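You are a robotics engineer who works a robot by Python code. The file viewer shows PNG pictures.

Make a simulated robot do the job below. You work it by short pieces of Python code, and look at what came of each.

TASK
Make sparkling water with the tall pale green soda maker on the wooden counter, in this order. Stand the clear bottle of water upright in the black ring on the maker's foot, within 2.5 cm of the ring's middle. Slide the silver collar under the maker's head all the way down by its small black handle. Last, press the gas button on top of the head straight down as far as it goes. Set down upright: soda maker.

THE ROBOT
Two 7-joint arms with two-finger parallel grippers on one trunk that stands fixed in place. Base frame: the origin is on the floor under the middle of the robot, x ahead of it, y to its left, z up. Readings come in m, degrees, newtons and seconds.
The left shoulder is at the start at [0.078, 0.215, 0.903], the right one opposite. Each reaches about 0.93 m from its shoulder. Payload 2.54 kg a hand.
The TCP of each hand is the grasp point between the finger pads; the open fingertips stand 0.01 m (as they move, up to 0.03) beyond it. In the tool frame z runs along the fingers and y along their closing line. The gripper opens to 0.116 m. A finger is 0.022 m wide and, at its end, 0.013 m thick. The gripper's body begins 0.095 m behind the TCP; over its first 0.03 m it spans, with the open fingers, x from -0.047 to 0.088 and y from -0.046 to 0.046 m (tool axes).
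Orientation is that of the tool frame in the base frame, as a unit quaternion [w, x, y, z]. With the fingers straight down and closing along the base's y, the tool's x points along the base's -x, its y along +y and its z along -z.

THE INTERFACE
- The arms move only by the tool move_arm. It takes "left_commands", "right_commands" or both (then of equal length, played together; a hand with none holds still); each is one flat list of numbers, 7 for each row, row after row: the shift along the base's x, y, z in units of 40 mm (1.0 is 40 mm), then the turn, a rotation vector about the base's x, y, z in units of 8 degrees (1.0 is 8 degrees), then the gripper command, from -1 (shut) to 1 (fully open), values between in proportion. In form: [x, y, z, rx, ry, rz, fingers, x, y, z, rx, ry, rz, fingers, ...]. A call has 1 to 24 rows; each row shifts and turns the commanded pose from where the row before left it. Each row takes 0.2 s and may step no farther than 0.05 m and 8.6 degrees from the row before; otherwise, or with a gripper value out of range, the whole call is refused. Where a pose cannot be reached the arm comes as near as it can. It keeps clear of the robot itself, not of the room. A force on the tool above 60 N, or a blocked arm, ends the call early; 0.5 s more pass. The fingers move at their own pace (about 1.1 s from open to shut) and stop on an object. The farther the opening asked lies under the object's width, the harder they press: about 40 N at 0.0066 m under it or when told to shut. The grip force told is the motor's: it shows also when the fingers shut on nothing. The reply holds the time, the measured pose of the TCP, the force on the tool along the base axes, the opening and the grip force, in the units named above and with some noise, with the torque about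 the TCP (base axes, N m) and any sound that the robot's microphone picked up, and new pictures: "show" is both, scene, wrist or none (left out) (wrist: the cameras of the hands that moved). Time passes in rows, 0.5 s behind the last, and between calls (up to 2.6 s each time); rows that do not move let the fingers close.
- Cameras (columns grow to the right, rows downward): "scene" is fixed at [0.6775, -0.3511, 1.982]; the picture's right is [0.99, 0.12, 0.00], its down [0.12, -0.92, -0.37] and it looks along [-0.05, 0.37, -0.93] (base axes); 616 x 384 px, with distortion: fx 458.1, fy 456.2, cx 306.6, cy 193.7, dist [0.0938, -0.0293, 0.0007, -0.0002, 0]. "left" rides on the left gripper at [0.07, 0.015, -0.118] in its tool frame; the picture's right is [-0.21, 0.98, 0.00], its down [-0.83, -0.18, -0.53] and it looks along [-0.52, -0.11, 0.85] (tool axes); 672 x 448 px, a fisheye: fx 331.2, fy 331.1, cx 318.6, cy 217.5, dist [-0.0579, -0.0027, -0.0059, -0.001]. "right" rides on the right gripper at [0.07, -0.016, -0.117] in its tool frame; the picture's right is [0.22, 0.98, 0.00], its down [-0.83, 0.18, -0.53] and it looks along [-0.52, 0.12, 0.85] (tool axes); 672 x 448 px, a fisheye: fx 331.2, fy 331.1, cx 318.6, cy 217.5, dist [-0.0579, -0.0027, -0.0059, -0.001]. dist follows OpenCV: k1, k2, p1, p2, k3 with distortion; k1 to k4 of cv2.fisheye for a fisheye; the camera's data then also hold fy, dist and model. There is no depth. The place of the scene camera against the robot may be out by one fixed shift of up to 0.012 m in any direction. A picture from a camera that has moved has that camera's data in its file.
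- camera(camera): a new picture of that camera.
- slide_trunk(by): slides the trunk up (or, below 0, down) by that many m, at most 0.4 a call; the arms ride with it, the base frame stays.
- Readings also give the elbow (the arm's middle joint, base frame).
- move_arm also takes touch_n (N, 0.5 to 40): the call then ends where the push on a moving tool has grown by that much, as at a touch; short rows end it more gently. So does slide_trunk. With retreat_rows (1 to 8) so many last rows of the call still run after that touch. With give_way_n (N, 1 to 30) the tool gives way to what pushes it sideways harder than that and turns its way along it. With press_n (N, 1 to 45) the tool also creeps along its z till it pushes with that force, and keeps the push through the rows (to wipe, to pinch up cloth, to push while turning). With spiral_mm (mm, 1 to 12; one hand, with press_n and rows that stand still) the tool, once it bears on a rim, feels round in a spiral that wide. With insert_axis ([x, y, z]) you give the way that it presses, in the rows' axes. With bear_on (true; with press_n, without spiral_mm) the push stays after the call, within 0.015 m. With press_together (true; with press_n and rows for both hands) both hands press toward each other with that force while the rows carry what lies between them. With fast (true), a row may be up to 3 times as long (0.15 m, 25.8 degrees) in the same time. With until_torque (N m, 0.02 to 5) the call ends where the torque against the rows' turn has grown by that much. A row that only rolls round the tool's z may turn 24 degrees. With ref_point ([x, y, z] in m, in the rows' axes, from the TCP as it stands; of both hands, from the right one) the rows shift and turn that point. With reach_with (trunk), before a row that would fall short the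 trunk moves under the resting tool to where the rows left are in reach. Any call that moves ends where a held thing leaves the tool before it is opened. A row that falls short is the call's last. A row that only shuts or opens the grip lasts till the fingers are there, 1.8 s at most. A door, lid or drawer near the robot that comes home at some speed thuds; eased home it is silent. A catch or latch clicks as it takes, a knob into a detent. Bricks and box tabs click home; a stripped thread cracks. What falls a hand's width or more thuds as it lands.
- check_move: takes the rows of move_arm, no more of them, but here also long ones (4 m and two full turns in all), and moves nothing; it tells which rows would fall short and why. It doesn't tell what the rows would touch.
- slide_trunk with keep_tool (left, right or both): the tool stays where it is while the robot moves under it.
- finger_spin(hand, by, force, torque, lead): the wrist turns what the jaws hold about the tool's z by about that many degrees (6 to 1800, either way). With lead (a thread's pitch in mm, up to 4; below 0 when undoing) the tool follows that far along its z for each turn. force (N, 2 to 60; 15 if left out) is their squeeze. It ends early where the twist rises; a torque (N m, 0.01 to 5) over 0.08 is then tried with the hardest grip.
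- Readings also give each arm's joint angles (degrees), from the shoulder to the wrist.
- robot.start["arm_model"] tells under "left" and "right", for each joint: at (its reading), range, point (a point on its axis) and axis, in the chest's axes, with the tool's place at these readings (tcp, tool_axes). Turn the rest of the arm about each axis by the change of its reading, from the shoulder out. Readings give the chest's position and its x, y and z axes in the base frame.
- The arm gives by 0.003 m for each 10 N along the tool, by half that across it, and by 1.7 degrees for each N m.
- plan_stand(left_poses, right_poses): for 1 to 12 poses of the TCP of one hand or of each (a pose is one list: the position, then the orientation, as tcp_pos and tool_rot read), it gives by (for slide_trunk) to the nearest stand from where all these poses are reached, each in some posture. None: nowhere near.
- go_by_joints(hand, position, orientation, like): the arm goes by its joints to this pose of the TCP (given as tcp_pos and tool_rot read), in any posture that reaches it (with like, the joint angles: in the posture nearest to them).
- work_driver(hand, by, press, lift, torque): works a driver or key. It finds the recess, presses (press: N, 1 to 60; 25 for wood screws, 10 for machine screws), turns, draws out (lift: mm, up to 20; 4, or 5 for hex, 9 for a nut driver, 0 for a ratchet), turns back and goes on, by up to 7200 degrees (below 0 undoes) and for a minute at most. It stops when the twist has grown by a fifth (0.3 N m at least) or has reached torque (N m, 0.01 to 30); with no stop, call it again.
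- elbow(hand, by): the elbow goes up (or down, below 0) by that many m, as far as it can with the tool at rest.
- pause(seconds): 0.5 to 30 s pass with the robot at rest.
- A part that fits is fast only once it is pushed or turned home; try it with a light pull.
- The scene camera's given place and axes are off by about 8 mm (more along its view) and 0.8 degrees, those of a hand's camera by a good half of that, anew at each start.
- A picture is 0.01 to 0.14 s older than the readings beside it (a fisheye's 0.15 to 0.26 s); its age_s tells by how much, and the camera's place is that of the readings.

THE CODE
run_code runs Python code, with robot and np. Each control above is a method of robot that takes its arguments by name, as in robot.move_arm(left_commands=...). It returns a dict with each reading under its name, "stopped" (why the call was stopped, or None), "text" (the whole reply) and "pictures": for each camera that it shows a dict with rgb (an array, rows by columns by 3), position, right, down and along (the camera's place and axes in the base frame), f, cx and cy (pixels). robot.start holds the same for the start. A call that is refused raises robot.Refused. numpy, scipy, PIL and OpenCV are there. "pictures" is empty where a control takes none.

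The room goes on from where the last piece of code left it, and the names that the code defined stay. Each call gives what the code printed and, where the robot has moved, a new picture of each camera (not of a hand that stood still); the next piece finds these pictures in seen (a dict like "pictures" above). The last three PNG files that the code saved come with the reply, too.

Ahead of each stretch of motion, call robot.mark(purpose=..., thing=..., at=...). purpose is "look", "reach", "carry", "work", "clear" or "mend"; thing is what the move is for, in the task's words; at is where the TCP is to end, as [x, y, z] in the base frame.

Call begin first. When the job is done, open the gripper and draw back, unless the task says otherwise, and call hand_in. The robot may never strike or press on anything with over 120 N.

Request:
begin()

```text
The code runs in /workdir/runs/start0.
clock: 0.0
left_tcp_pos: [0.4667, 0.2145, 1.1447]
left_tool_rot: [-0.001, 0.001, 1.0, -0.002]
left_ft_force: [-0.1, -0.5, 0.0]
left_wrist_torque: [0.03, 0.05, 0.01]
left_finger_gap: 0.116
left_gripper_force: 0.0
left_joint angles: [163.9, 19.6, -141.9, 60.8, 152.2, -115.2, 22.4]
left_elbow: [0.1872, 0.3194, 1.2202]
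right_tcp_pos: [0.356, -0.2154, 1.1259]
right_tool_rot: [0.0, 0.001, 1.0, 0.0]
right_ft_force: [-0.2, -0.1, -0.6]
right_wrist_torque: [-0.02, -0.01, -0.04]
right_finger_gap: 0.1157
right_gripper_force: 0.0
right_joint angles: [-4.8, 146.1, 48.2, 85.3, 151.4, -115.0, 39.2]
right_elbow: [0.1188, -0.396, 1.198]
trunk travel left (down, up): [-0.14, 0.149]
chest position: [0.0486, -0.0006, 0.9033]
chest axes: [[1.0, 0.0, 0.0], [0.0, 1.0, 0.0], [0.0, 0.0, 1.0]]
at 0 s; pictures: scene, right, left
```

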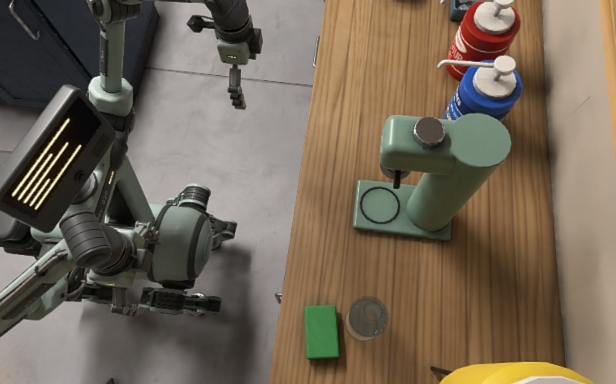

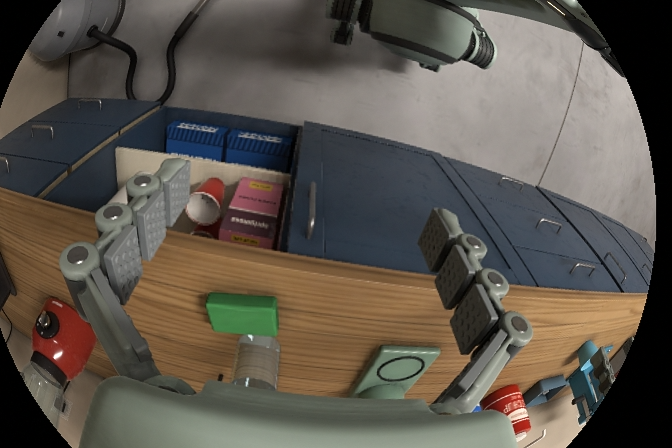

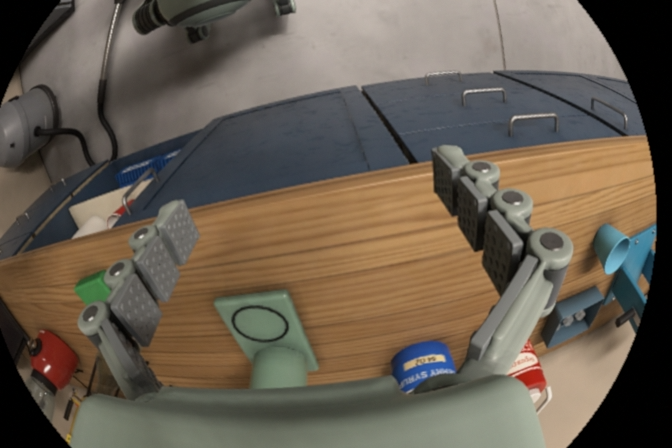

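```python
import numpy as np, cv2
from PIL import Image
print(robot.start.keys())
for k,p in robot.start['pictures'].items():
    print(k,{a:(b if a!='rgb' else b.shape) for a,b in p.items()})
print(robot.start['arm_model'])
P0=robot.start['pictures']
for k in P0:
    Image.fromarray(P0[k]['rgb']).save(f'{k}0.png')
im=Image.fromarray(P0['scene']['rgb'])
im.crop((270,80,560,384)).resize((1160,1216),Image.LANCZOS).save('z.png')
```

```text
dict_keys(['stopped', 'text', 'clock', 'left_tcp_pos', 'left_tool_rot', 'left_ft_force', 'left_wrist_torque', 'left_finger_gap', 'left_gripper_force', 'left_joint angles', 'left_elbow', 'right_tcp_pos', 'right_tool_rot', 'right_ft_force', 'right_wrist_torque', 'right_finger_gap', 'right_gripper_force', 'right_joint angles', 'right_elbow', 'trunk travel left (down, up)', 'chest position', 'chest axes', 'pictures', 'arm_model'])
scene {'position': array([ 0.6775, -0.3511,  1.982 ]), 'right': array([0.9922, 0.1246, 0.    ]), 'down': array([ 0.1155, -0.9202, -0.374 ]), 'along': array([-0.0466,  0.3711, -0.9274]), 'f': 458.1, 'cx': 306.6, 'cy': 193.7, 'fy': 456.2, 'dist': array([ 0.0938, -0.0293,  0.0007, -0.0002,  0.    ]), 'model': 'radial', 'age_s': 0.085, 'rgb': (384, 616, 3)}
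right {'position': array([ 0.2836, -0.231 ,  1.2413]), 'right': array([-0.2147,  0.9766,  0.0017]), 'down': array([0.8249, 0.1805, 0.5357]), 'along': array([ 0.5229,  0.1163, -0.8444]), 'f': 331.2, 'cx': 318.6, 'cy': 217.5, 'fy': 331.1, 'dist': array([-0.0579, -0.0027, -0.0059, -0.001 ]), 'model': 'fisheye', 'age_s': 0.181, 'rgb': (448, 672, 3)}
left {'position': array([0.3962, 0.2297, 1.2619]), 'right': array([ 0.2146,  0.9767, -0.0049]), 'down': array([ 0.8268, -0.179 ,  0.5333]), 'along': array([ 0.52  , -0.1185, -0.8459]), 'f': 331.2, 'cx': 318.6, 'cy': 217.5, 'fy': 331.1, 'dist': array([-0.0579, -0.0027, -0.0059, -0.001 ]), 'model': 'fisheye', 'age_s': 0.212, 'rgb': (448, 672, 3)}
{'left': {'at': [163.89, 19.63, -141.91, 60.81, 152.19, -115.17, 22.42], 'range': [[-66.0, 170.0], [-23.0, 147.0], [-147.0, 147.0], [2.0, 144.0], [-164.0, 164.0], [-115.0, 115.0], [-172.0, 172.0]], 'point': [[0.03, 0.1506, 0.0], [0.03, 0.215, 0.0], [0.0574, 0.2503, 0.095], [0.1377, 0.321, 0.3163], [0.2255, 0.2952, 0.3785], [0.4192, 0.2158, 0.4767], [0.4191, 0.2156, 0.4217]], 'axis': [[0.0, -1.0, 0.0], [-0.9608, 0.0, 0.2774], [-0.2613, -0.336, -0.9049], [0.5194, 0.7413, -0.4252], [-0.8377, 0.3434, -0.4246], [-0.3807, -0.9247, 0.0032], [0.0019, 0.0027, 1.0]], 'slides': [False, False, False, False, False, False, False], 'tcp': [0.4187, 0.2151, 0.2417], 'tool_axes': [[-1.0, -0.0008, 0.0019], [-0.0008, 1.0, -0.0027], [-0.0019, -0.0027, -1.0]]}, 'right': {'at': [-4.85, 146.14, 48.21, 85.31, 151.44, -115.03, 39.19], 'range': [[-66.0, 170.0], [-23.0, 147.0], [-147.0, 147.0], [2.0, 144.0], [-164.0, 164.0], [-115.0, 115.0], [-172.0, 172.0]], 'point': [[0.03, -0.1506, 0.0], [0.03, -0.215, 0.0], [0.0374, -0.2735, 0.0869], [0.0685, -0.3976, 0.2967], [0.1452, -0.3476, 0.3588], [0.3077, -0.2154, 0.4568],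 [0.3077, -0.2154, 0.4018]], 'axis': [[0.0, -1.0, 0.0], [-0.9964, 0.0, 0.0845], [0.0702, -0.5572, 0.8274], [-0.7115, 0.5534, 0.433], [0.7025, 0.5715, 0.424], [0.6311, -0.7757, 0.0], [0.0008, 0.0006, -1.0]], 'slides': [False, False, False, False, False, False, False], 'tcp': [0.3078, -0.2153, 0.2218], 'tool_axes': [[-1.0, 0.0012, -0.0008], [0.0012, 1.0, 0.0006], [0.0008, 0.0006, -1.0]]}}
at 0 s; pictures: right0.png, left0.png, z.png
```

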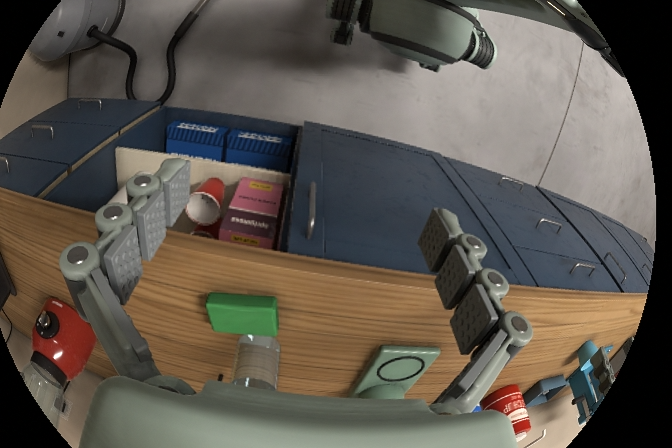

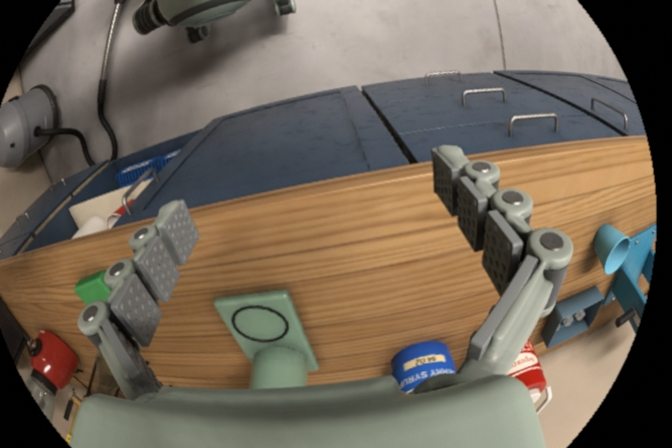

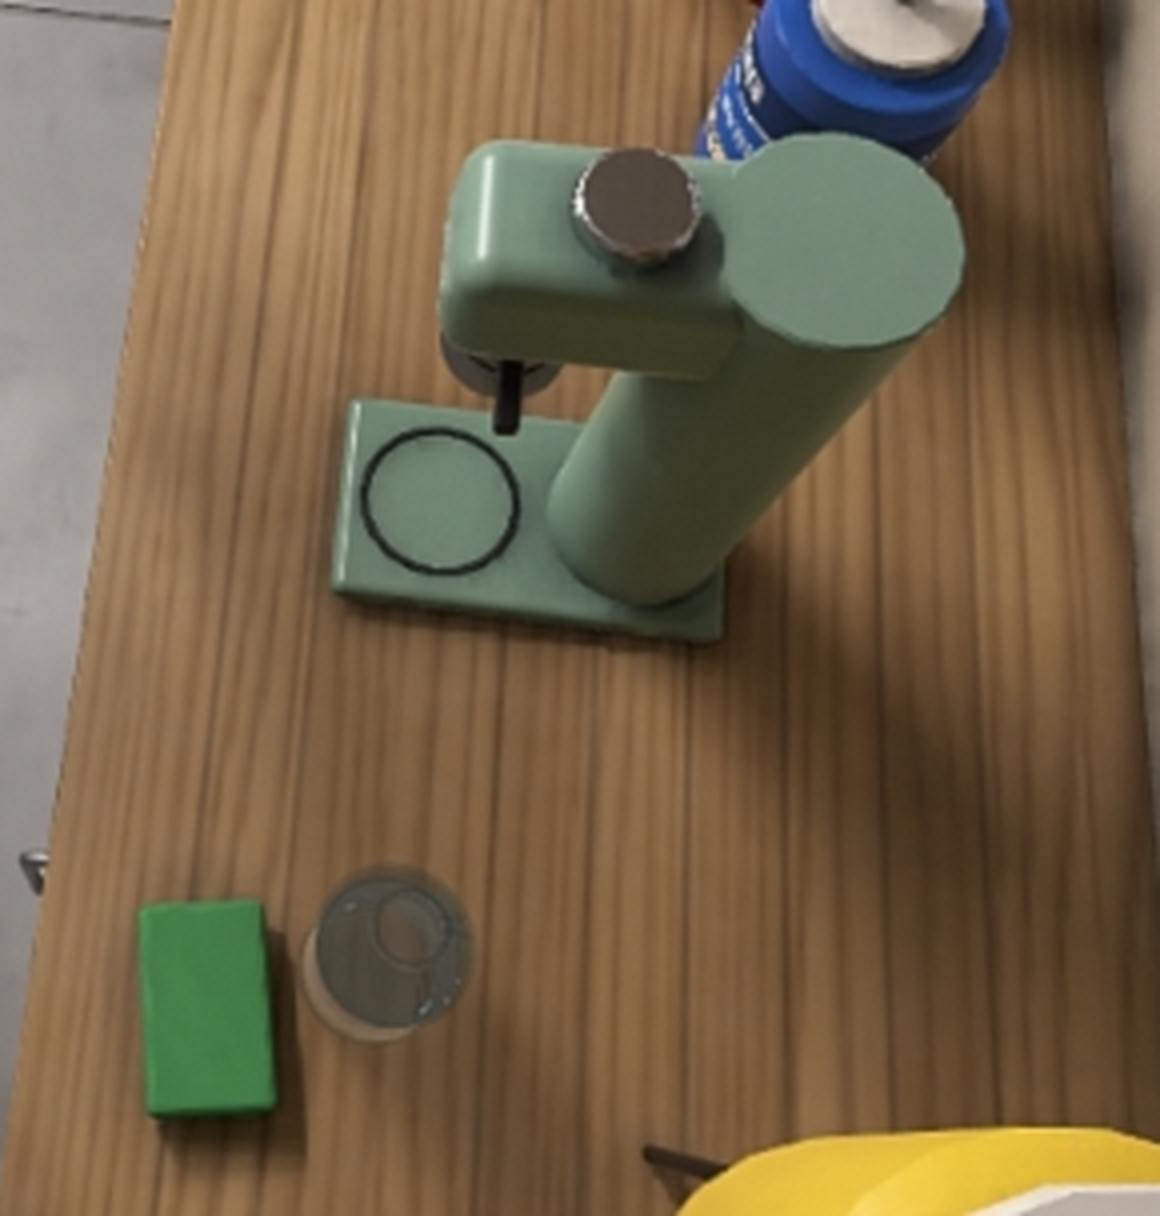

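```python
def ray(p,u,v):
    K=np.array([[p['f'],0,p['cx']],[0,p['fy'],p['cy']],[0,0,1]])
    pt=np.array([[[u,v]]],float)
    if p['model']=='fisheye':
        x=(u-p['cx'])/p['f']; y=(v-p['cy'])/p['fy']; td=np.hypot(x,y); k=p['dist']
        t=td
        for _ in range(30):
            f=t*(1+k[0]*t**2+k[1]*t**4+k[2]*t**6+k[3]*t**8)-td
            df=1+3*k[0]*t**2+5*k[1]*t**4+7*k[2]*t**6+9*k[3]*t**8
            t-=f/df
        c=np.array([np.sin(t)*x/max(td,1e-9),np.sin(t)*y/max(td,1e-9),np.cos(t)])
    else:
        n=cv2.undistortPoints(pt,K,np.array(p['dist'],float))[0,0]; c=np.array([n[0],n[1],1.])
    d=c[0]*p['right']+c[1]*p['down']+c[2]*p['along']
    return np.array(p['position'],float),d/np.linalg.norm(d)
def proj(p,X):
    X=np.atleast_2d(X)-p['position']
    c=np.stack([X@p['right'],X@p['down'],X@p['along']],1)
    if p['model']=='fisheye':
        r=np.hypot(c[:,0],c[:,1]); t=np.arctan2(r,c[:,2]); k=p['dist']
        td=t*(1+k[0]*t**2+k[1]*t**4+k[2]*t**6+k[3]*t**8)
        return np.stack([p['cx']+p['f']*td*c[:,0]/np.maximum(r,1e-9),p['cy']+p['fy']*td*c[:,1]/np.maximum(r,1e-9)],1)
    K=np.array([[p['f'],0,p['cx']],[0,p['fy'],p['cy']],[0,0,1]])
    return cv2.projectPoints(c.astype(float),np.zeros(3),np.zeros(3),K,np.array(p['dist'],float))[0][:,0]
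def onz(p,u,v,z):
    o,d=ray(p,u,v); return o+d*(z-o[2])/d[2]
def tri(*rs):
    A=np.zeros((3,3));b=np.zeros(3)
    for o,d in rs:
        M=np.eye(3)-np.outer(d,d);A+=M;b+=M@o
    X=np.linalg.solve(A,b)
    return X,[round(float(np.linalg.norm((np.eye(3)-np.outer(d,d))@(X-o))),4) for o,d in rs]
def zoom(p,box,s,name,grid=True):
    rgb=p['rgb'] if isinstance(p,dict) else p
    im=Image.fromarray(rgb).crop(box).resize(((box[2]-box[0])*s,(box[3]-box[1])*s),Image.BICUBIC)
    a=np.array(im)
    if grid:
        for x in range((box[0]//20+1)*20,box[2],20):
            X=int((x-box[0]+.5)*s); cv2.line(a,(X,0),(X,8),(255,255,0),1); cv2.putText(a,str(x),(X-12,20),0,0.4,(255,255,0),1)
        for y in range((box[1]//20+1)*20,box[3],20):
            Y=int((y-box[1]+.5)*s); cv2.line(a,(0,Y),(8,Y),(255,255,0),1); cv2.putText(a,str(y),(10,Y+4),0,0.4,(255,255,0),1)
    Image.fromarray(a).save(name)
np.set_printoptions(precision=4,suppress=True)
zoom(P0['right'],(190,270,460,410),5,'a.png')
zoom(P0['left'],(190,270,350,410),6,'b.png')
zoom(P0['scene'],(290,280,410,375),9,'c.png')
```

```text
at 0 s; pictures: a.png, b.png, c.png
```

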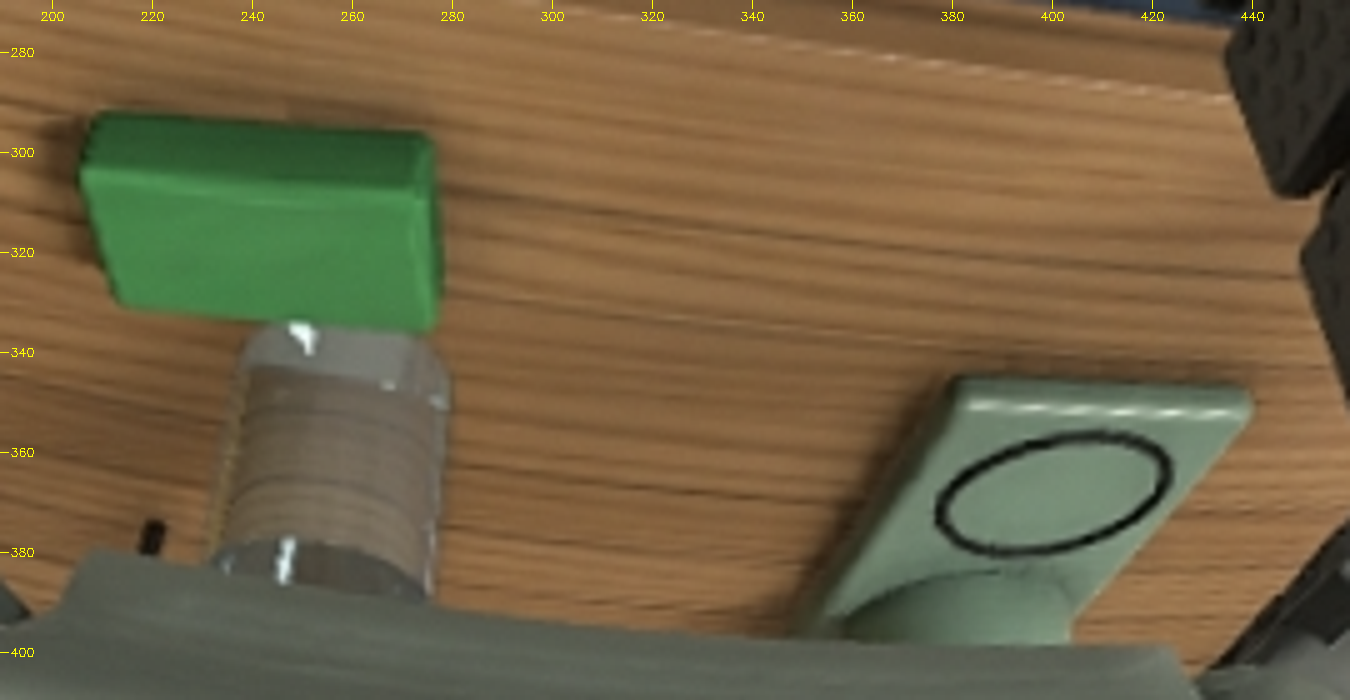

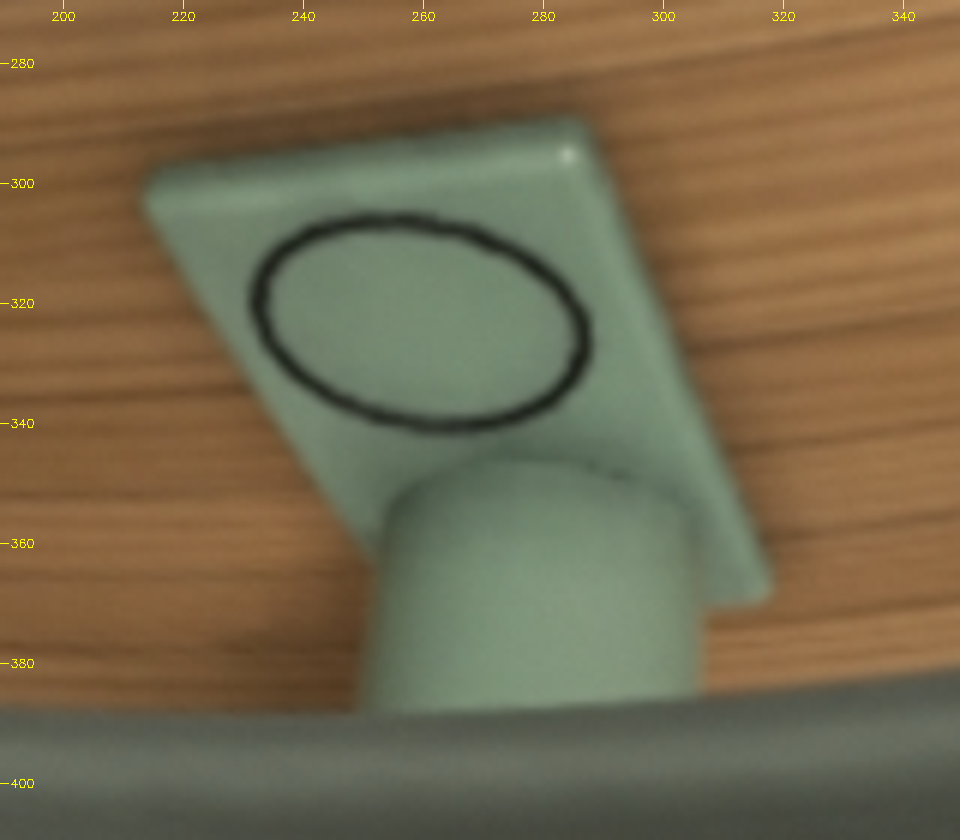

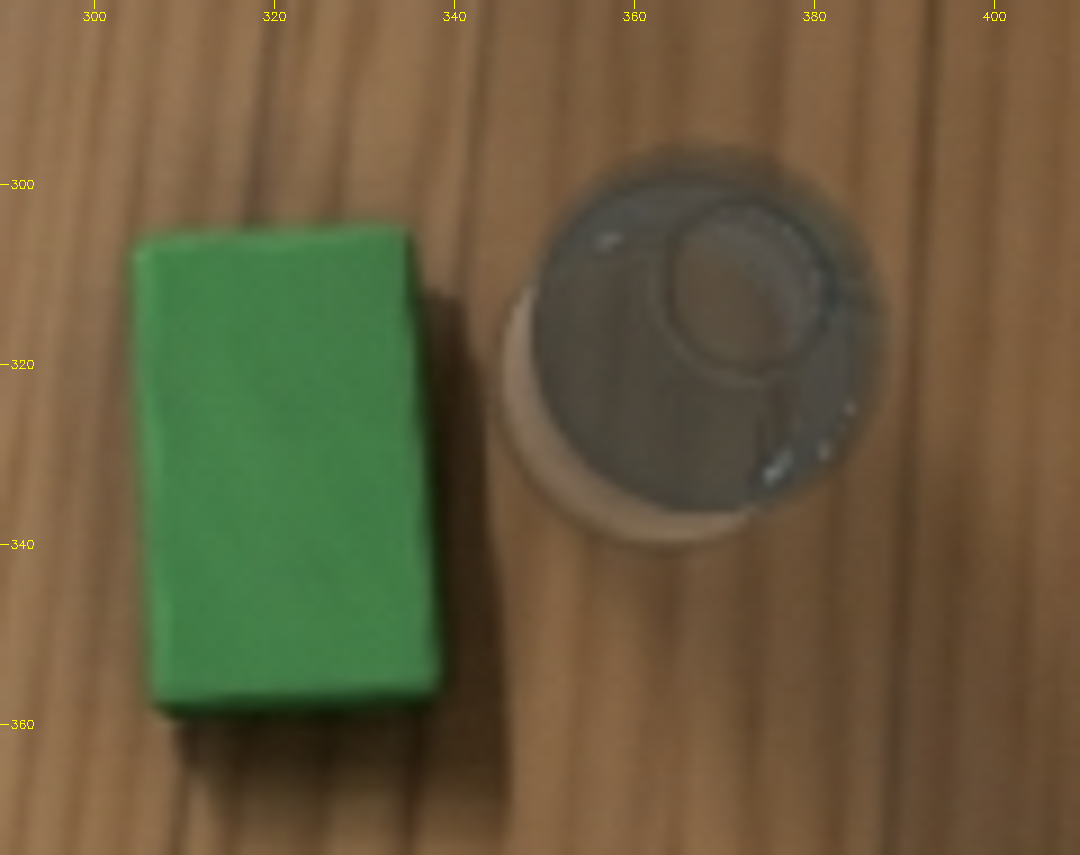

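```python
S,R,L=P0['scene'],P0['right'],P0['left']
zoom(S,(340,105,520,250),7,'a.png')
# ring
rs=ray(S,270+441/4-.5,80+501/4-.5); rr=ray(R,190+1054/5-.5,270+494/5-.5); rl=ray(L,190+421/6-.5,270+324/6-.5)
print('ring',tri(rs,rr,rl),tri(rr,rl),tri(rs,rr),tri(rs,rl))
# block top corners
for s,r in [((305,307),(275,307)),((335,305),(276,335)),((338,356),(213,330)),((307,357),(206,304))]:
    print(tri(ray(S,*s),ray(R,*r)))
# foot front corners
print(tri(ray(S,358,181),ray(R,439,351),ray(L,286,295)))
print(tri(ray(S,353.5,226.5),ray(R,381,350),ray(L,214,303)))
```

```text
ring (array([0.7991, 0.0511, 0.9159]), [0.0181, 0.0071, 0.0126]) (array([0.789 , 0.042 , 0.9169]), [0.0009, 0.0009]) (array([0.8114, 0.0644, 0.9026]), [0.0092, 0.0092]) (array([0.7965, 0.0531, 0.9248]), [0.0147, 0.0147])
(array([ 0.6544, -0.208 ,  0.9141]), [0.0072, 0.0072])
(array([ 0.7215, -0.1967,  0.9165]), [0.0085, 0.0085])
(array([ 0.7373, -0.3023,  0.9194]), [0.0077, 0.0077])
(array([ 0.6708, -0.3123,  0.9211]), [0.0072, 0.0072])
(array([0.7427, 0.1121, 0.9104]), [0.0164, 0.0072, 0.011])
(array([ 0.7404, -0.011 ,  0.9137]), [0.0166, 0.0075, 0.0105])
at 0 s; pictures: a.png
```

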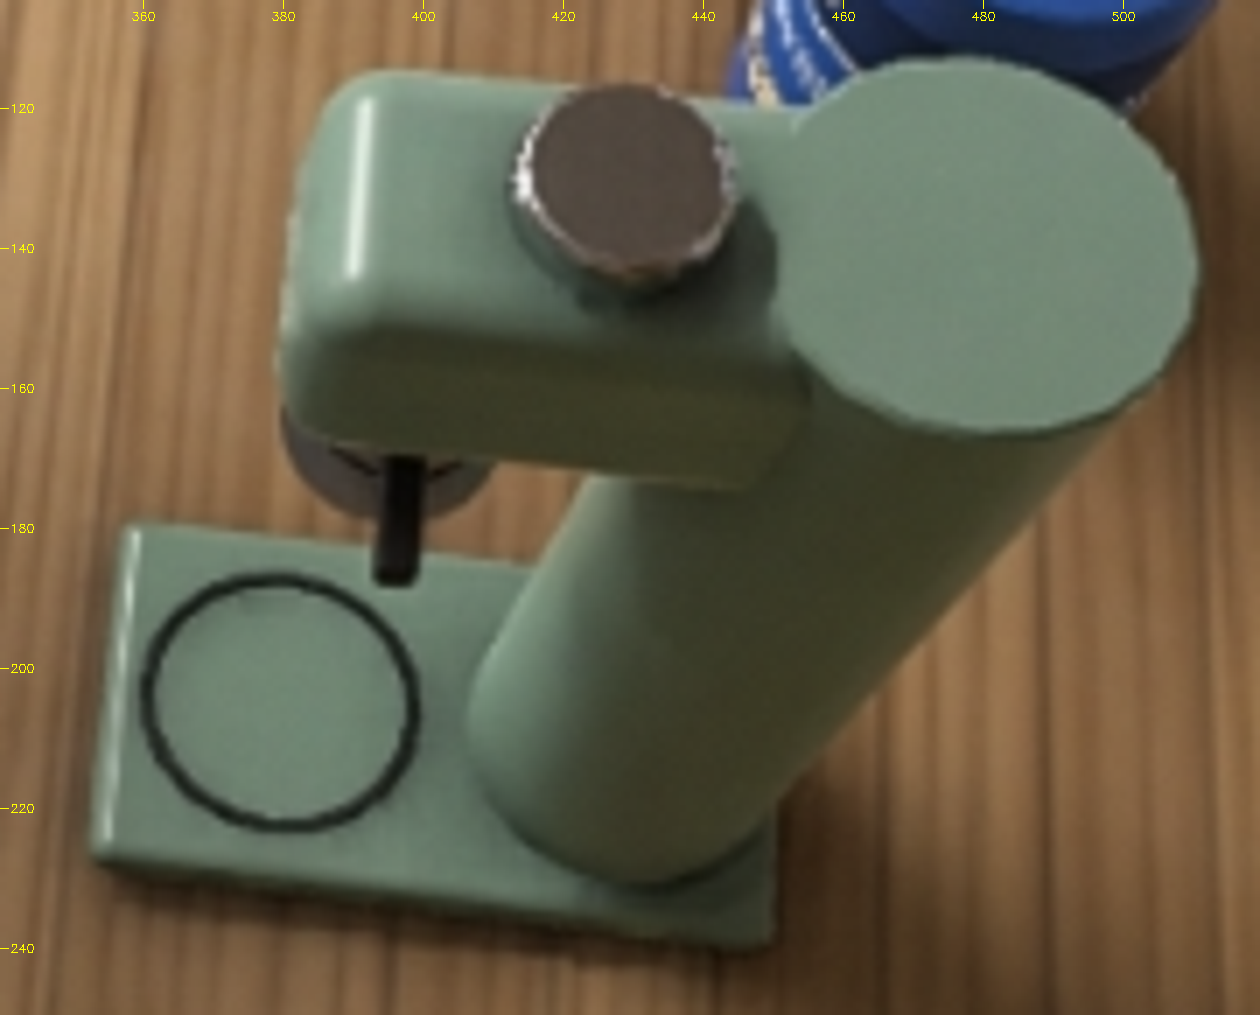

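```python
from scipy.optimize import least_squares
from scipy.spatial.transform import Rotation as Rot
zoom(S,(170,0,290,125),7,'b.png'); zoom(S,(50,200,240,330),6,'c.png')
def adj(p,d):
    q=dict(p); Rm=Rot.from_rotvec(d[3:6]).as_matrix()
    q['position']=p['position']+d[:3]
    for k in('right','down','along'): q[k]=Rm@p[k]
    return q
obs=[{'S':(379.4,204.6),'R':(400.3,368.3),'L':(259.7,323.5)},
 {'S':(358.5,180.7),'R':(438,351.5),'L':(285,295)},
 {'S':(354,226),'R':(381.5,350),'L':(215,303)},
 {'S':(305,307),'R':(275,307)},{'S':(335,305),'R':(276,335)},{'S':(338,356),'R':(213,330)},{'S':(307,357),'R':(206,304)}]
cams={'S':S,'R':R,'L':L}
X0=np.array([tri(*[ray(cams[k],*v) for k,v in o.items()])[0] for o in obs])
def res(x):
    cs={k:adj(cams[k],x[6*i:6*i+6]) for i,k in enumerate('SRL')}
    X=x[18:].reshape(-1,3); r=[]
    for o,Xi in zip(obs,X):
        for k,v in o.items(): r+=list((proj(cs[k],Xi)[0]-v)/0.8)
    r+=list(x[0:3]/0.008)+list(x[3:6]/np.radians(.6))
    for i in(1,2): r+=list(x[6*i:6*i+3]/0.003)+list(x[6*i+3:6*i+6]/np.radians(.35))
    r+=[(X[1,2]-X[0,2]+.002)/.002,(X[2,2]-X[0,2]+.002)/.002]+[(X[i,2]-X[3,2])/.002 for i in(4,5,6)]
    return np.array(r)
s=least_squares(res,np.r_[np.zeros(18),X0.ravel()])
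print(s.cost,s.x[:18].reshape(3,6),s.x[18:].reshape(-1,3))
S1=adj(S,s.x[:6]);R1=adj(R,s.x[6:12])
for z in (0.89,0.9,0.91): print('bottle base',onz(S1,363.7,321,z),onz(S1,363.7-18.5,321,z))
for z in (1.0,1.05,1.08): print('shoulder',onz(S1,368,315.5,z),onz(S1,368+20.3,315.5,z))
for z in (1.08,1.1,1.12,1.14,1.16): print('mouth',onz(S1,373,311,z),onz(S1,373+9.5,311,z))
print('col base',onz(S1,431,207.5,.915))
for z in (1.25,1.3,1.35): print('col top',onz(S1,480.5,139,z),'btn',onz(S1,428.7,130,z+.01))
for z in (1.15,1.2,1.25): print('handle tip',onz(S1,396,186,z),onz(S1,397.3,170,z))
```

```text
7.143203882884732 [[-0.0012 -0.0015 -0.0119 -0.0143  0.0053 -0.0012]
 [-0.0012 -0.0021  0.0017  0.0025 -0.0007 -0.0028]
 [ 0.0013  0.0023  0.      0.0034 -0.0015  0.0051]] [[ 0.7988  0.0452  0.9115]
 [ 0.7426  0.1049  0.9082]
 [ 0.742  -0.0157  0.9089]
 [ 0.6475 -0.2185  0.9211]
 [ 0.7147 -0.2078  0.9212]
 [ 0.7319 -0.312   0.9219]
 [ 0.6669 -0.3219  0.9223]]
bottle base [ 0.7836 -0.2301  0.89  ] [ 0.7422 -0.2355  0.89  ]
bottle base [ 0.7826 -0.2313  0.9   ] [ 0.7416 -0.2365  0.9   ]
bottle base [ 0.7816 -0.2324  0.91  ] [ 0.741  -0.2376  0.91  ]
shoulder [ 0.7806 -0.2307  1.    ] [ 0.8215 -0.2254  1.    ]
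shoulder [ 0.7752 -0.237   1.05  ] [ 0.814  -0.2319  1.05  ]
shoulder [ 0.772  -0.2408  1.08  ] [ 0.8095 -0.2359  1.08  ]
mouth [ 0.7807 -0.2314  1.08  ] [ 0.7983 -0.2291  1.08  ]
mouth [ 0.7784 -0.2341  1.1   ] [ 0.7956 -0.2319  1.1   ]
mouth [ 0.776  -0.2369  1.12  ] [ 0.7928 -0.2347  1.12  ]
mouth [ 0.7737 -0.2396  1.14  ] [ 0.7901 -0.2374  1.14  ]
mouth [ 0.7713 -0.2423  1.16  ] [ 0.7874 -0.2402  1.16  ]
col base [0.9219 0.0531 0.915 ]
col top [0.9244 0.062  1.25  ] btn [0.8336 0.0641 1.26  ]
col top [0.9072 0.0333 1.3   ] btn [0.8225 0.0348 1.31  ]
col top [0.8899 0.0045 1.35  ] btn [0.8114 0.0054 1.36  ]
handle tip [ 0.8001 -0.0012  1.15  ] [0.8008 0.033  1.15  ]
handle tip [ 0.7926 -0.0226  1.2   ] [0.7932 0.0095 1.2   ]
handle tip [ 0.785 -0.044  1.25 ] [ 0.7856 -0.0141  1.25  ]
at 0 s; pictures: b.png, c.png
```

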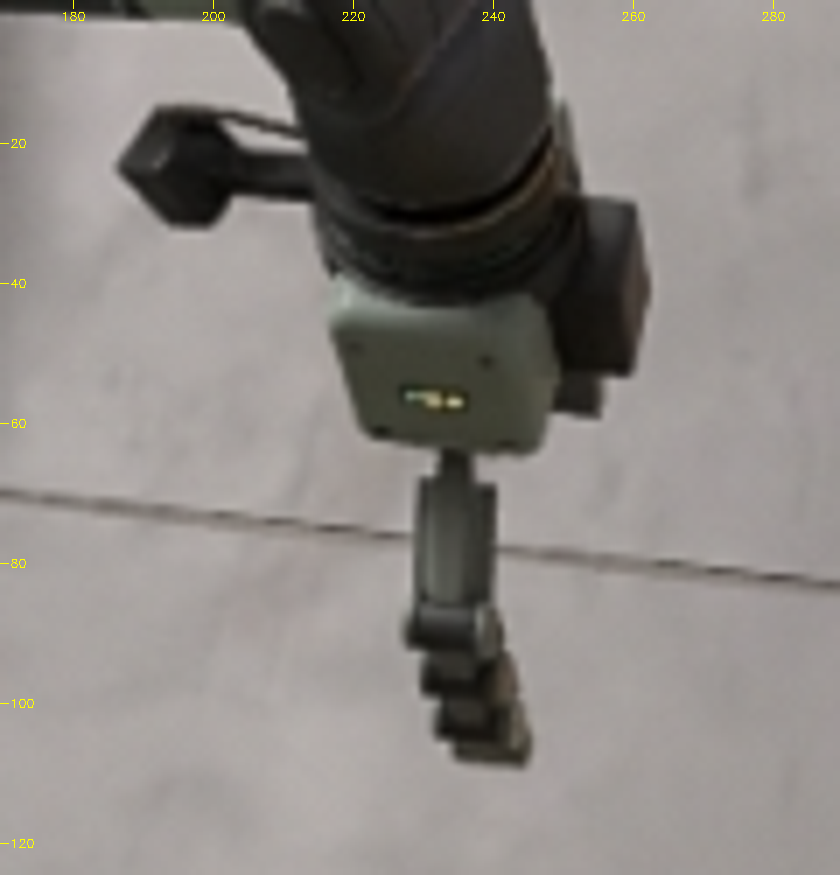

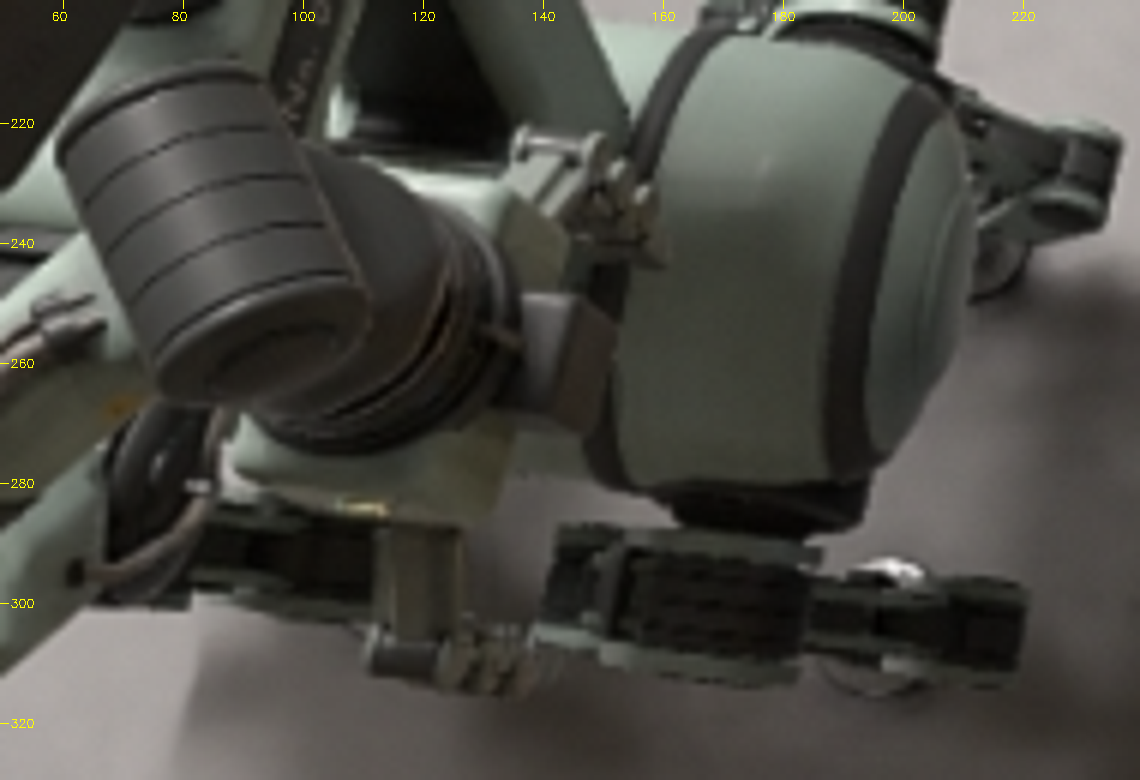

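```python
print(proj(S1,[[0.4667,0.2145-.064,1.1347],[0.356,-0.2154+.064,1.116],[0.356,-0.2154-.064,1.116]]))
def q2R(q): return Rot.from_quat([q[1],q[2],q[3],q[0]])
def R2q(r): x=r.as_quat(); return [x[3],x[0],x[1],x[2]]
RD=q2R([0,0,1,0])
def ori(pitch,yaw=0,roll=0):
    return Rot.from_euler('z',yaw,degrees=True)*Rot.from_euler('y',-(90-pitch),degrees=True)*RD*Rot.from_euler('z',roll,degrees=True)
st=dict(robot.start)
def cur(h='right'): return np.array(st[h+'_tcp_pos'],float),q2R(st[h+'_tool_rot'])
def rows_from(poses,p0,r0):
    out=[]
    for p,r,g in poses:
        out+=list((p-p0)/0.04)+list(np.degrees((r*r0.inv()).as_rotvec())/8)+[g]; p0,r0=p,r
    return [float(x) for x in out]
def ease(n):
    t=np.arange(1,n+1)/n
    return 0.45*t+0.55*(1-np.cos(np.pi*t))/2
def line(p0,r0,p1,r1,n,g0,g1=None,ctrl=None):
    g1=g0 if g1 is None else g1
    rv=(r1*r0.inv()).as_rotvec(); out=[]
    for s in ease(n):
        p=p0+(p1-p0)*s if ctrl is None else (1-s)**2*p0+2*s*(1-s)*np.array(ctrl)+s*s*p1
        out.append((p,Rot.from_rotvec(rv*s)*r0,g0+(g1-g0)*s))
    return out
def mv(rows,h='right',**k):
    global st
    r=robot.move_arm(**{h+'_commands':rows},**k); st.update(r)
    print('stopped',r['stopped'],'| t',r['clock'],'pos',r[h+'_tcp_pos'],'rot',r[h+'_tool_rot'],'F',r[h+'_ft_force'],'T',r[h+'_wrist_torque'],'gap',r[h+'_finger_gap'],r[h+'_gripper_force'],'q',r[h+'_joint angles'],'elbow',r[h+'_elbow'])
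    extra=[l for l in r['text'].split('\n') if not l.startswith(('left_','right_','clock','chest','trunk'))]
    print(extra)
    return r
p0,r0=cur()
Rg=ori(25); zg=Rg.as_matrix()[:,2]; print(Rg.as_matrix())
G=np.array([0.782,-0.231,0.99])
pre=G-0.15*zg
way=[(pre,Rg,1),(G,Rg,1),(G+[0,0,.035],Rg,1),(np.array([.8,.045,1.025]),ori(25,10),1),(np.array([.8,.045,1.01]),ori(25,10),1),(np.array([.68,.02,1.06]),ori(25,10),1),(np.array([.78,0,1.19]),ori(15,10),1),(np.array([.70,0,1.19]),ori(15,10),1),(np.array([.70,0.02,1.32]),ori(15,10),1),(np.array([.83,0.045,1.31]),ori(15,10),1)]
print(robot.check_move(right_commands=rows_from(way,p0,r0))['text'])
print(robot.plan_stand(right_poses=[list(p)+R2q(r) for p,r,g in way]))
```

```text
[[240.0721 105.1644]
 [156.3784 238.8086]
 [138.3656 307.1429]]
[[-0.4226  0.      0.9063]
 [ 0.      1.      0.    ]
 [-0.9063  0.     -0.4226]]
right hand would fall short: row 4, 5, 6, 7, 8, 9, 10 (row 4: joint 1, 2 at its end (1 is at the shoulder); short by 0.186 m and 7.0 degrees; the last pose is in reach with the trunk moved by 0.1 m; with reach_with the robot looks for a place from which the rows are in reach)
{'stopped': None, 'text': 'by: None', 'by': None, 'pictures': {}}
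at 0 s; pictures: scene
```

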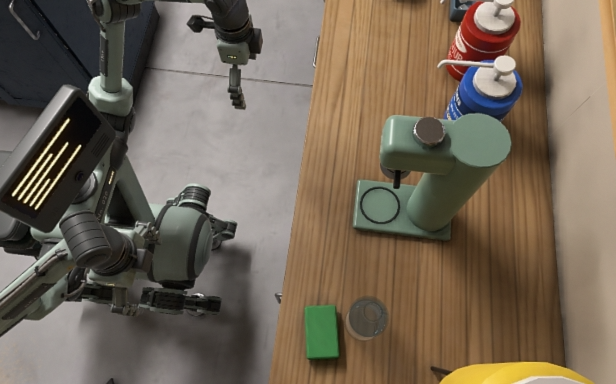

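```python
AM=robot.start['arm_model']
def fk(q,h='right',chest=None,pts=False):
    m=AM[h]; chest=np.array(st['chest position']) if chest is None else np.array(chest)
    Rm=np.eye(3); t=np.zeros(3); P=[]
    for i in range(7):
        a=np.array(m['axis'][i]);a/=np.linalg.norm(a); p=np.array(m['point'][i])
        P.append(Rm@p+t+chest)
        Ri=Rot.from_rotvec(a*np.radians(q[i]-m['at'][i])).as_matrix()
        t=t+Rm@(p-Ri@p); Rm=Rm@Ri
    pos=Rm@np.array(m['tcp'])+t+chest; Rt=Rot.from_matrix(Rm@np.array(m['tool_axes']).T)
    return (pos,Rt,np.array(P)) if pts else (pos,Rt)
def ik(p,r,q0,h='right',chest=None,w=2e-5):
    rg=np.array(AM[h]['range']); q0=np.clip(q0,rg[:,0]+1,rg[:,1]-1)
    def f(q):
        a,b=fk(q,h,chest); return np.r_[a-p,(b*r.inv()).as_rotvec()*.3,(q-q0)*w]
    s=least_squares(f,q0,bounds=(rg[:,0],rg[:,1])); return s.x,np.linalg.norm(s.fun[:6])
print(fk(st['right_joint angles'])[0])
rng=np.random.default_rng(0)
rg=np.array(AM['right']['range'])
for name,(p,r) in {'G':(G,Rg),'ring':(np.array([.8,.045,1.01]),ori(25,10)),'ring20':(np.array([.8,.045,1.01]),ori(25,25)),'btn':(np.array([.83,.045,1.3]),ori(15,20))}.items():
    print(name)
    sols=[]
    for i in range(14):
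        q,e=ik(p,r,rng.uniform(rg[:,0],rg[:,1]))
        if e<.003: print(np.round(q),round(e,4),fk(q,pts=True)[2][3])
```

```text
[ 0.3564 -0.2162  1.1254]
G
[ 146.   29. -147.   88.   77.  -29.   71.] 0.0 [ 0.2672 -0.3763  1.1512]
[ -46.  141.   54.   88. -111.   43. -116.] 0.0 [ 0.2882 -0.4238  1.0919]
[  89.   40.  -58.   88. -136.   72. -139.] 0.0 [ 0.3567 -0.4288  0.9108]
[ 122.   44. -106.   88. -118.   52. -123.] 0.0 [ 0.3079 -0.4438  1.0384]
[ 118.   44. -100.   88. -120.   55. -124.] 0.0 [ 0.3139 -0.4466  1.0223]
[ 68.  -3.   6.  88.  -3. -90.  -5.] 0.0 [ 0.4099 -0.1999  0.7898]
[-38. 147.  40.  88.  74. -34.  68.] 0.0 [ 0.2738 -0.3954  1.1322]
[ 81.  35. -44.  88.  37. -78.  34.] 0.0 [ 0.3724 -0.4041  0.8717]
ring
[ 90.   4. -51.  68.  29. -76.  39.] 0.0 [ 0.4288 -0.2222  0.9171]
[ 76. -22.  -7.  68. -12. -81.   9.] 0.0 [ 0.3966 -0.0808  0.8436]
[ 129.    7. -119.   68.   78.  -44.   66.] 0.0 [ 0.357  -0.2402  1.1148]
[ 118.   11. -100.   68. -116.   55. -119.] 0.0 [ 0.3878 -0.2618  1.0617]
[  84.   -2.  -39.   68. -162.   79. -149.] 0.0 [ 0.4276 -0.1892  0.8842]
[ 95.   7. -61.  68.  36. -73.  44.] 0.0 [ 0.4259 -0.2402  0.9439]
ring20
[ 76. -23.   4.  69.  -1. -81. -10.] 0.0 [ 0.3964 -0.0802  0.8439]
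[ 86.   6. -43.  69.  39. -70.  21.] 0.0 [ 0.4282 -0.2393  0.8942]
[ 98.  14. -66.  69.  55. -60.  32.] 0.0 [ 0.4181 -0.2841  0.9571]
[115.  17. -97.  69.  75. -43.  41.] 0.0 [ 0.3872 -0.2979  1.0477]
[105.  16. -79.  69.  64. -53.  36.] 0.0 [ 0.4074 -0.296   0.9945]
[ 119.   16. -104.   69. -100.   39. -138.] 0.0 [ 0.3785 -0.2941  1.0669]
[ 122.   15. -109.   69.  -96.   37. -137.] 0.0 [ 0.3721 -0.29    1.0799]
btn
at 0 s; pictures: none, as the robot has not moved
```

```python
q0=np.array(st['right_joint angles'])
for seed in ([125,45,-110,100,80,-50,65],[140,40,-130,100,85,-40,70],[105,45,-80,100,55,-65,50]):
    q1,e=ik(pre,Rg,np.array(seed,float)); print('pre',np.round(q1),e)
    for s_ in np.linspace(0,1,7):
        p,r,P=fk(q0+(q1-q0)*s_,pts=True); print('   ',p,'z',r.as_matrix()[:,2],'elb',P[3])
    q=q1
    for nm,p,r,ch in [('G',G,Rg,0),('ring',[.8,.045,1.01],ori(25,15),0),('back',[.68,.01,1.07],ori(25,15),0),('handle',[.79,0,1.19],ori(15,20),0),('btn',[.83,.045,1.31],ori(15,20),.12),('btn',[.83,.045,1.31],ori(25,20),.14)]:
        q,e=ik(np.array(p),r,q,chest=np.array(st['chest position'])+[0,0,ch]); print(nm,np.round(q),round(e,4))
print('counter edge',[onz(S1,u,v,.893) for u,v in[(272,380),(298,190),(324,10)]])
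```

```text
pre [ 141.   54. -109.  109.   70.  -64.   61.] 2.34138165980055e-06
    [ 0.3564 -0.2162  1.1254] z [ 0.0025  0.0012 -1.    ] elb [ 0.1168 -0.3984  1.1999]
    [ 0.3526 -0.3916  1.1188] z [ 0.3173  0.0852 -0.9445] elb [ 0.0182 -0.4759  1.1302]
    [ 0.3682 -0.5085  1.0416] z [ 0.4952  0.1531 -0.8552] elb [-0.0095 -0.5324  1.0246]
    [ 0.4465 -0.5204  0.9595] z [ 0.5829  0.2115 -0.7845] elb [ 0.0381 -0.562   0.9384]
    [ 0.5511 -0.4409  0.9399] z [ 0.653   0.2119 -0.7271] elb [ 0.1275 -0.5624  0.9161]
    [ 0.6233 -0.3241  0.9833] z [ 0.7662  0.1293 -0.6295] elb [ 0.2052 -0.5358  0.9687]
    [ 0.6461 -0.231   1.0534] z [ 0.9063  0.     -0.4226] elb [ 0.2244 -0.4872  1.0701]
G [ 126.   43. -112.   88.   64.  -49.   59.] 0.0
ring [ 121.   12. -105.   69.   71.  -47.   58.] 0.0
back [ 133.   25. -102.   92.   73.  -58.   65.] 0.0
handle [127.  16. -95.  58.  82. -46.  35.] 0.0
btn [124.   3. -92.  38.  85. -45.  25.] 0.0
btn [123.  -7. -87.  18.  92. -56.  10.] 0.0
pre [ 158.   47. -132.  109.   77.  -52.   65.] 2.547978990423821e-06
    [ 0.3564 -0.2162  1.1254] z [ 0.0025  0.0012 -1.    ] elb [ 0.1168 -0.3984  1.1999]
    [ 0.3533 -0.4014  1.1157] z [ 0.3478  0.1317 -0.9283] elb [ 0.0097 -0.481   1.1216]
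    [ 0.3813 -0.5109  1.0267] z [ 0.5366  0.2407 -0.8088] elb [-0.0104 -0.5388  1.0056]
    [ 0.4791 -0.4919  0.9472] z [ 0.6093  0.3296 -0.7212] elb [ 0.0549 -0.5647  0.9244]
    [ 0.5827 -0.3805  0.9422] z [ 0.657   0.332  -0.6769] elb [ 0.1526 -0.5574  0.9275]
    [ 0.6358 -0.2662  0.9869] z [ 0.7639  0.2115 -0.6097] elb [ 0.2117 -0.5212  1.0118]
    [ 0.6461 -0.231   1.0534] z [ 0.9063  0.     -0.4226] elb [ 0.1852 -0.4632  1.1273]
G [ 138.   37. -132.   88.   71.  -39.   66.] 0.0
ring [ 129.    9. -121.   69.   82.  -38.   61.] 0.0
back [ 145.   21. -118.   92.   83.  -46.   68.] 0.0
handle [ 134.   14. -108.   58.   93.  -39.   36.] 0.0
btn [ 128.    2. -105.   38.   97.  -41.   25.] 0.0
btn [125.  -7. -99.  18. 105. -54.   9.] 0.0
pre [113.  55. -75. 109.  61. -79.  54.] 2.010429711254527e-06
    [ 0.3564 -0.2162  1.1254] z [ 0.0025  0.0012 -1.    ] elb [ 0.1168 -0.3984  1.1999]
    [ 0.3565 -0.3789  1.1183] z [ 0.2781  0.047  -0.9594] elb [ 0.035  -0.4743  1.1358]
    [ 0.3672 -0.4956  1.0534] z [ 0.4373  0.0752 -0.8962] elb [ 0.0078 -0.5302  1.0408]
    [ 0.4271 -0.5301  0.9752] z [ 0.5303  0.098  -0.8421] elb [ 0.0427 -0.5607  0.953 ]
    [ 0.5232 -0.4808  0.9421] z [ 0.6197  0.0888 -0.7798] elb [ 0.1228 -0.5633  0.9079]
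    [ 0.6093 -0.3705  0.9758] z [ 0.751   0.0405 -0.659 ] elb [ 0.2136 -0.5384  0.9237]
    [ 0.6461 -0.231   1.0534] z [ 0.9063  0.     -0.4226] elb [ 0.2772 -0.4895  0.995 ]
G [104.  44. -81.  88.  53. -63.  49.] 0.0
ring [106.  13. -80.  69.  54. -60.  49.] 0.0
back [113.  25. -76.  92.  59. -75.  57.] 0.0
handle [116.  14. -72.  58.  64. -57.  31.] 0.0
btn [117.   2. -71.  38.  66. -52.  23.] 0.0
btn [120.  -8. -67.  18.  72. -60.   9.] 0.0
counter edge [array([ 0.5966, -0.376 ,  0.893 ]), array([0.5945, 0.0683, 0.893 ]), array([0.5964, 0.6445, 0.893 ])]
at 0 s; pictures: none, as the robot has not moved
```

```python
pre=G-0.20*zg
q1,e=ik(pre,Rg,np.array([135,50,-105,110,70,-64,60.])); print(q1,e)
robot.mark(purpose='reach',thing='clear bottle of water',at=[float(x) for x in G])
r=robot.go_by_joints(hand='right',position=[float(x) for x in pre],orientation=[float(x) for x in R2q(Rg)],like=[float(x) for x in q1])
st.update(r); print(r['text'])
```

```text
[ 141.7033   57.1643 -102.7543  113.6422   73.0724  -71.3679   60.091 ] 1.1017689999047875e-06
Traceback (most recent call last):
  File "code8", line 5, in <module>
    r=robot.go_by_joints(hand='right',position=[float(x) for x in pre],orientation=[float(x) for x in R2q(Rg)],like=[float(x) for x in q1])
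Refused: it found no way there; nothing moved
at 0 s; pictures: scene
```

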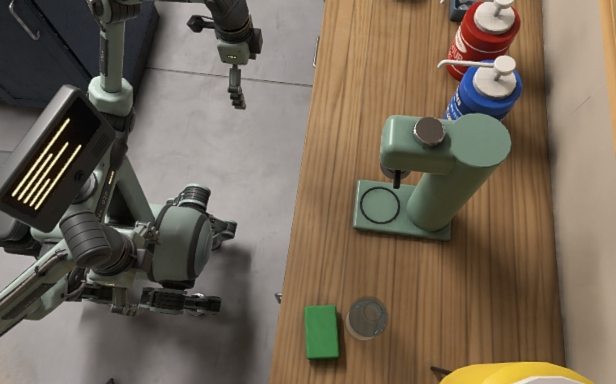

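```python
p0,r0=cur('left')
for yaw in (-25,-35):
    Rg=ori(25,yaw); zg=Rg.as_matrix()[:,2]; pre=G-0.18*zg
    way=[(pre,Rg,1),(G,Rg,1),(G+[0,0,.035],Rg,1),(np.array([.8,.045,1.025]),ori(25,-10),1),(np.array([.8,.045,1.01]),ori(25,-10),1),(np.array([.68,.06,1.06]),ori(25,-10),1),(np.array([.70,0,1.19]),ori(15,-5),1),(np.array([.79,-.01,1.19]),ori(15,-5),1),(np.array([.70,0,1.19]),ori(15,-5),1),(np.array([.70,0.05,1.32]),ori(10,-10),1),(np.array([.83,0.045,1.31]),ori(10,-10),1)]
    print(yaw,pre,robot.check_move(left_commands=rows_from(way,p0,r0))['text'])
    q=np.array(st['left_joint angles'],float)
    for p,r,g in way:
        q,e=ik(p,r,q,'left'); print(np.round(q),round(e,4),fk(q,'left',pts=True)[2][3])
```

```text
-25 [ 0.6341 -0.1621  1.0661] left hand would fall short: row 11 (row 11: the arm is stretched; short by 0.016 m and 0.0 degrees; the last pose is in reach with the trunk moved by 0.1 m; with reach_with the robot looks for a place from which the rows are in reach)
[ 168.  -14. -147.   86.  147.  -14.   41.] 0.0 [0.1664 0.1191 1.229 ]
[ 133.  -22. -147.   47.  135.  -23.   39.] 0.0 [0.3232 0.0712 1.1095]
[ 133.  -21. -143.   41.  136.  -28.   33.] 0.0 [0.3261 0.075  1.1088]
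[ 144.    7. -147.   75.  103.  -23.   59.] 0.0 [0.2953 0.244  1.1772]
[ 144.    7. -147.   76.   98.  -22.   65.] 0.0 [0.2988 0.246  1.1742]
[ 163.   13. -147.   98.   97.  -26.   71.] 0.0 [0.1939 0.2844 1.2269]
[ 162.    4. -140.   78.  102.  -35.   68.] 0.0 [0.2013 0.2232 1.2316]
[ 146.   -1. -137.   55.  106.  -37.   54.] 0.0 [0.2849 0.1942 1.186 ]
[ 162.    4. -140.   78.  102.  -36.   68.] 0.0 [0.2022 0.2244 1.2312]
[ 158.   12. -129.   61.  111.  -41.   40.] 0.0 [0.2201 0.2703 1.2191]
[ 132.   -8. -119.    7.  121.  -47.    8.] 0.0082 [0.3411 0.15   1.1265]
-35 [ 0.6484 -0.1374  1.0661] left hand would fall short: row 11 (row 11: the arm is stretched; short by 0.016 m and 0.0 degrees; the last pose is in reach with the trunk moved by 0.1 m; with reach_with the robot looks for a place from which the rows are in reach)
[ 159.    0. -140.   87.  139.  -13.   29.] 0.0 [0.2194 0.2034 1.2241]
[ 129.  -15. -137.   48.  139.  -21.   19.] 0.0 [0.3473 0.1105 1.1031]
[ 129.  -15. -134.   42.  140.  -26.   15.] 0.0 [0.3468 0.1093 1.1031]
[ 144.    7. -147.   75.  103.  -23.   59.] 0.0 [0.2953 0.244  1.1772]
[ 144.    7. -147.   76.   98.  -22.   65.] 0.0 [0.2988 0.246  1.1742]
[ 163.   13. -147.   98.   97.  -26.   71.] 0.0 [0.1939 0.2844 1.2269]
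[ 162.    4. -140.   78.  102.  -35.   68.] 0.0 [0.2013 0.2232 1.2316]
[ 146.   -1. -137.   55.  106.  -37.   54.] 0.0 [0.2849 0.1942 1.186 ]
[ 162.    4. -140.   78.  102.  -36.   68.] 0.0 [0.2022 0.2244 1.2312]
[ 158.   12. -129.   61.  111.  -41.   40.] 0.0 [0.2201 0.2703 1.2191]
[ 132.   -8. -119.    7.  121.  -47.    8.] 0.0082 [0.3411 0.15   1.1265]
at 0 s; pictures: scene
```

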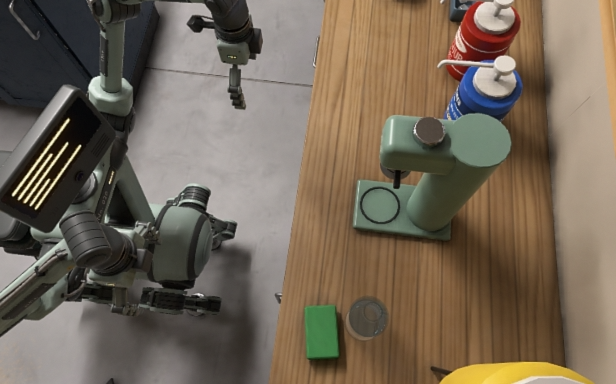

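```python
YG=-32
Rg=ori(25,YG); zg=Rg.as_matrix()[:,2]; pre=G-0.17*zg
p0,r0=cur('left')
mid=np.array([0.565,0.03,1.115]); Rm_=ori(30,-14)
rows=rows_from(line(p0,r0,mid,Rm_,12,1),p0,r0)
print(robot.check_move(left_commands=rows)['text'])
robot.mark(purpose='reach',thing='clear bottle of water',at=[float(x) for x in G])
r=mv(rows,'left')
```

```text
every row is in reach
stopped None | t 2.9 pos [0.5643, 0.0315, 1.1166] rot [0.496, 0.101, 0.86, -0.062] F [0.3, -0.1, -0.9] T [-0.01, 0.01, -0.01] gap 0.116 0.0 q [151.4, 32.2, -105.6, 103.4, 92.7, -64.3, 63.1] elbow [0.2284, 0.3871, 1.1692]
["left joints allow a turn about the tool's z of: [230.0, -110.0]"]
at 3 s; pictures: scene, left
```

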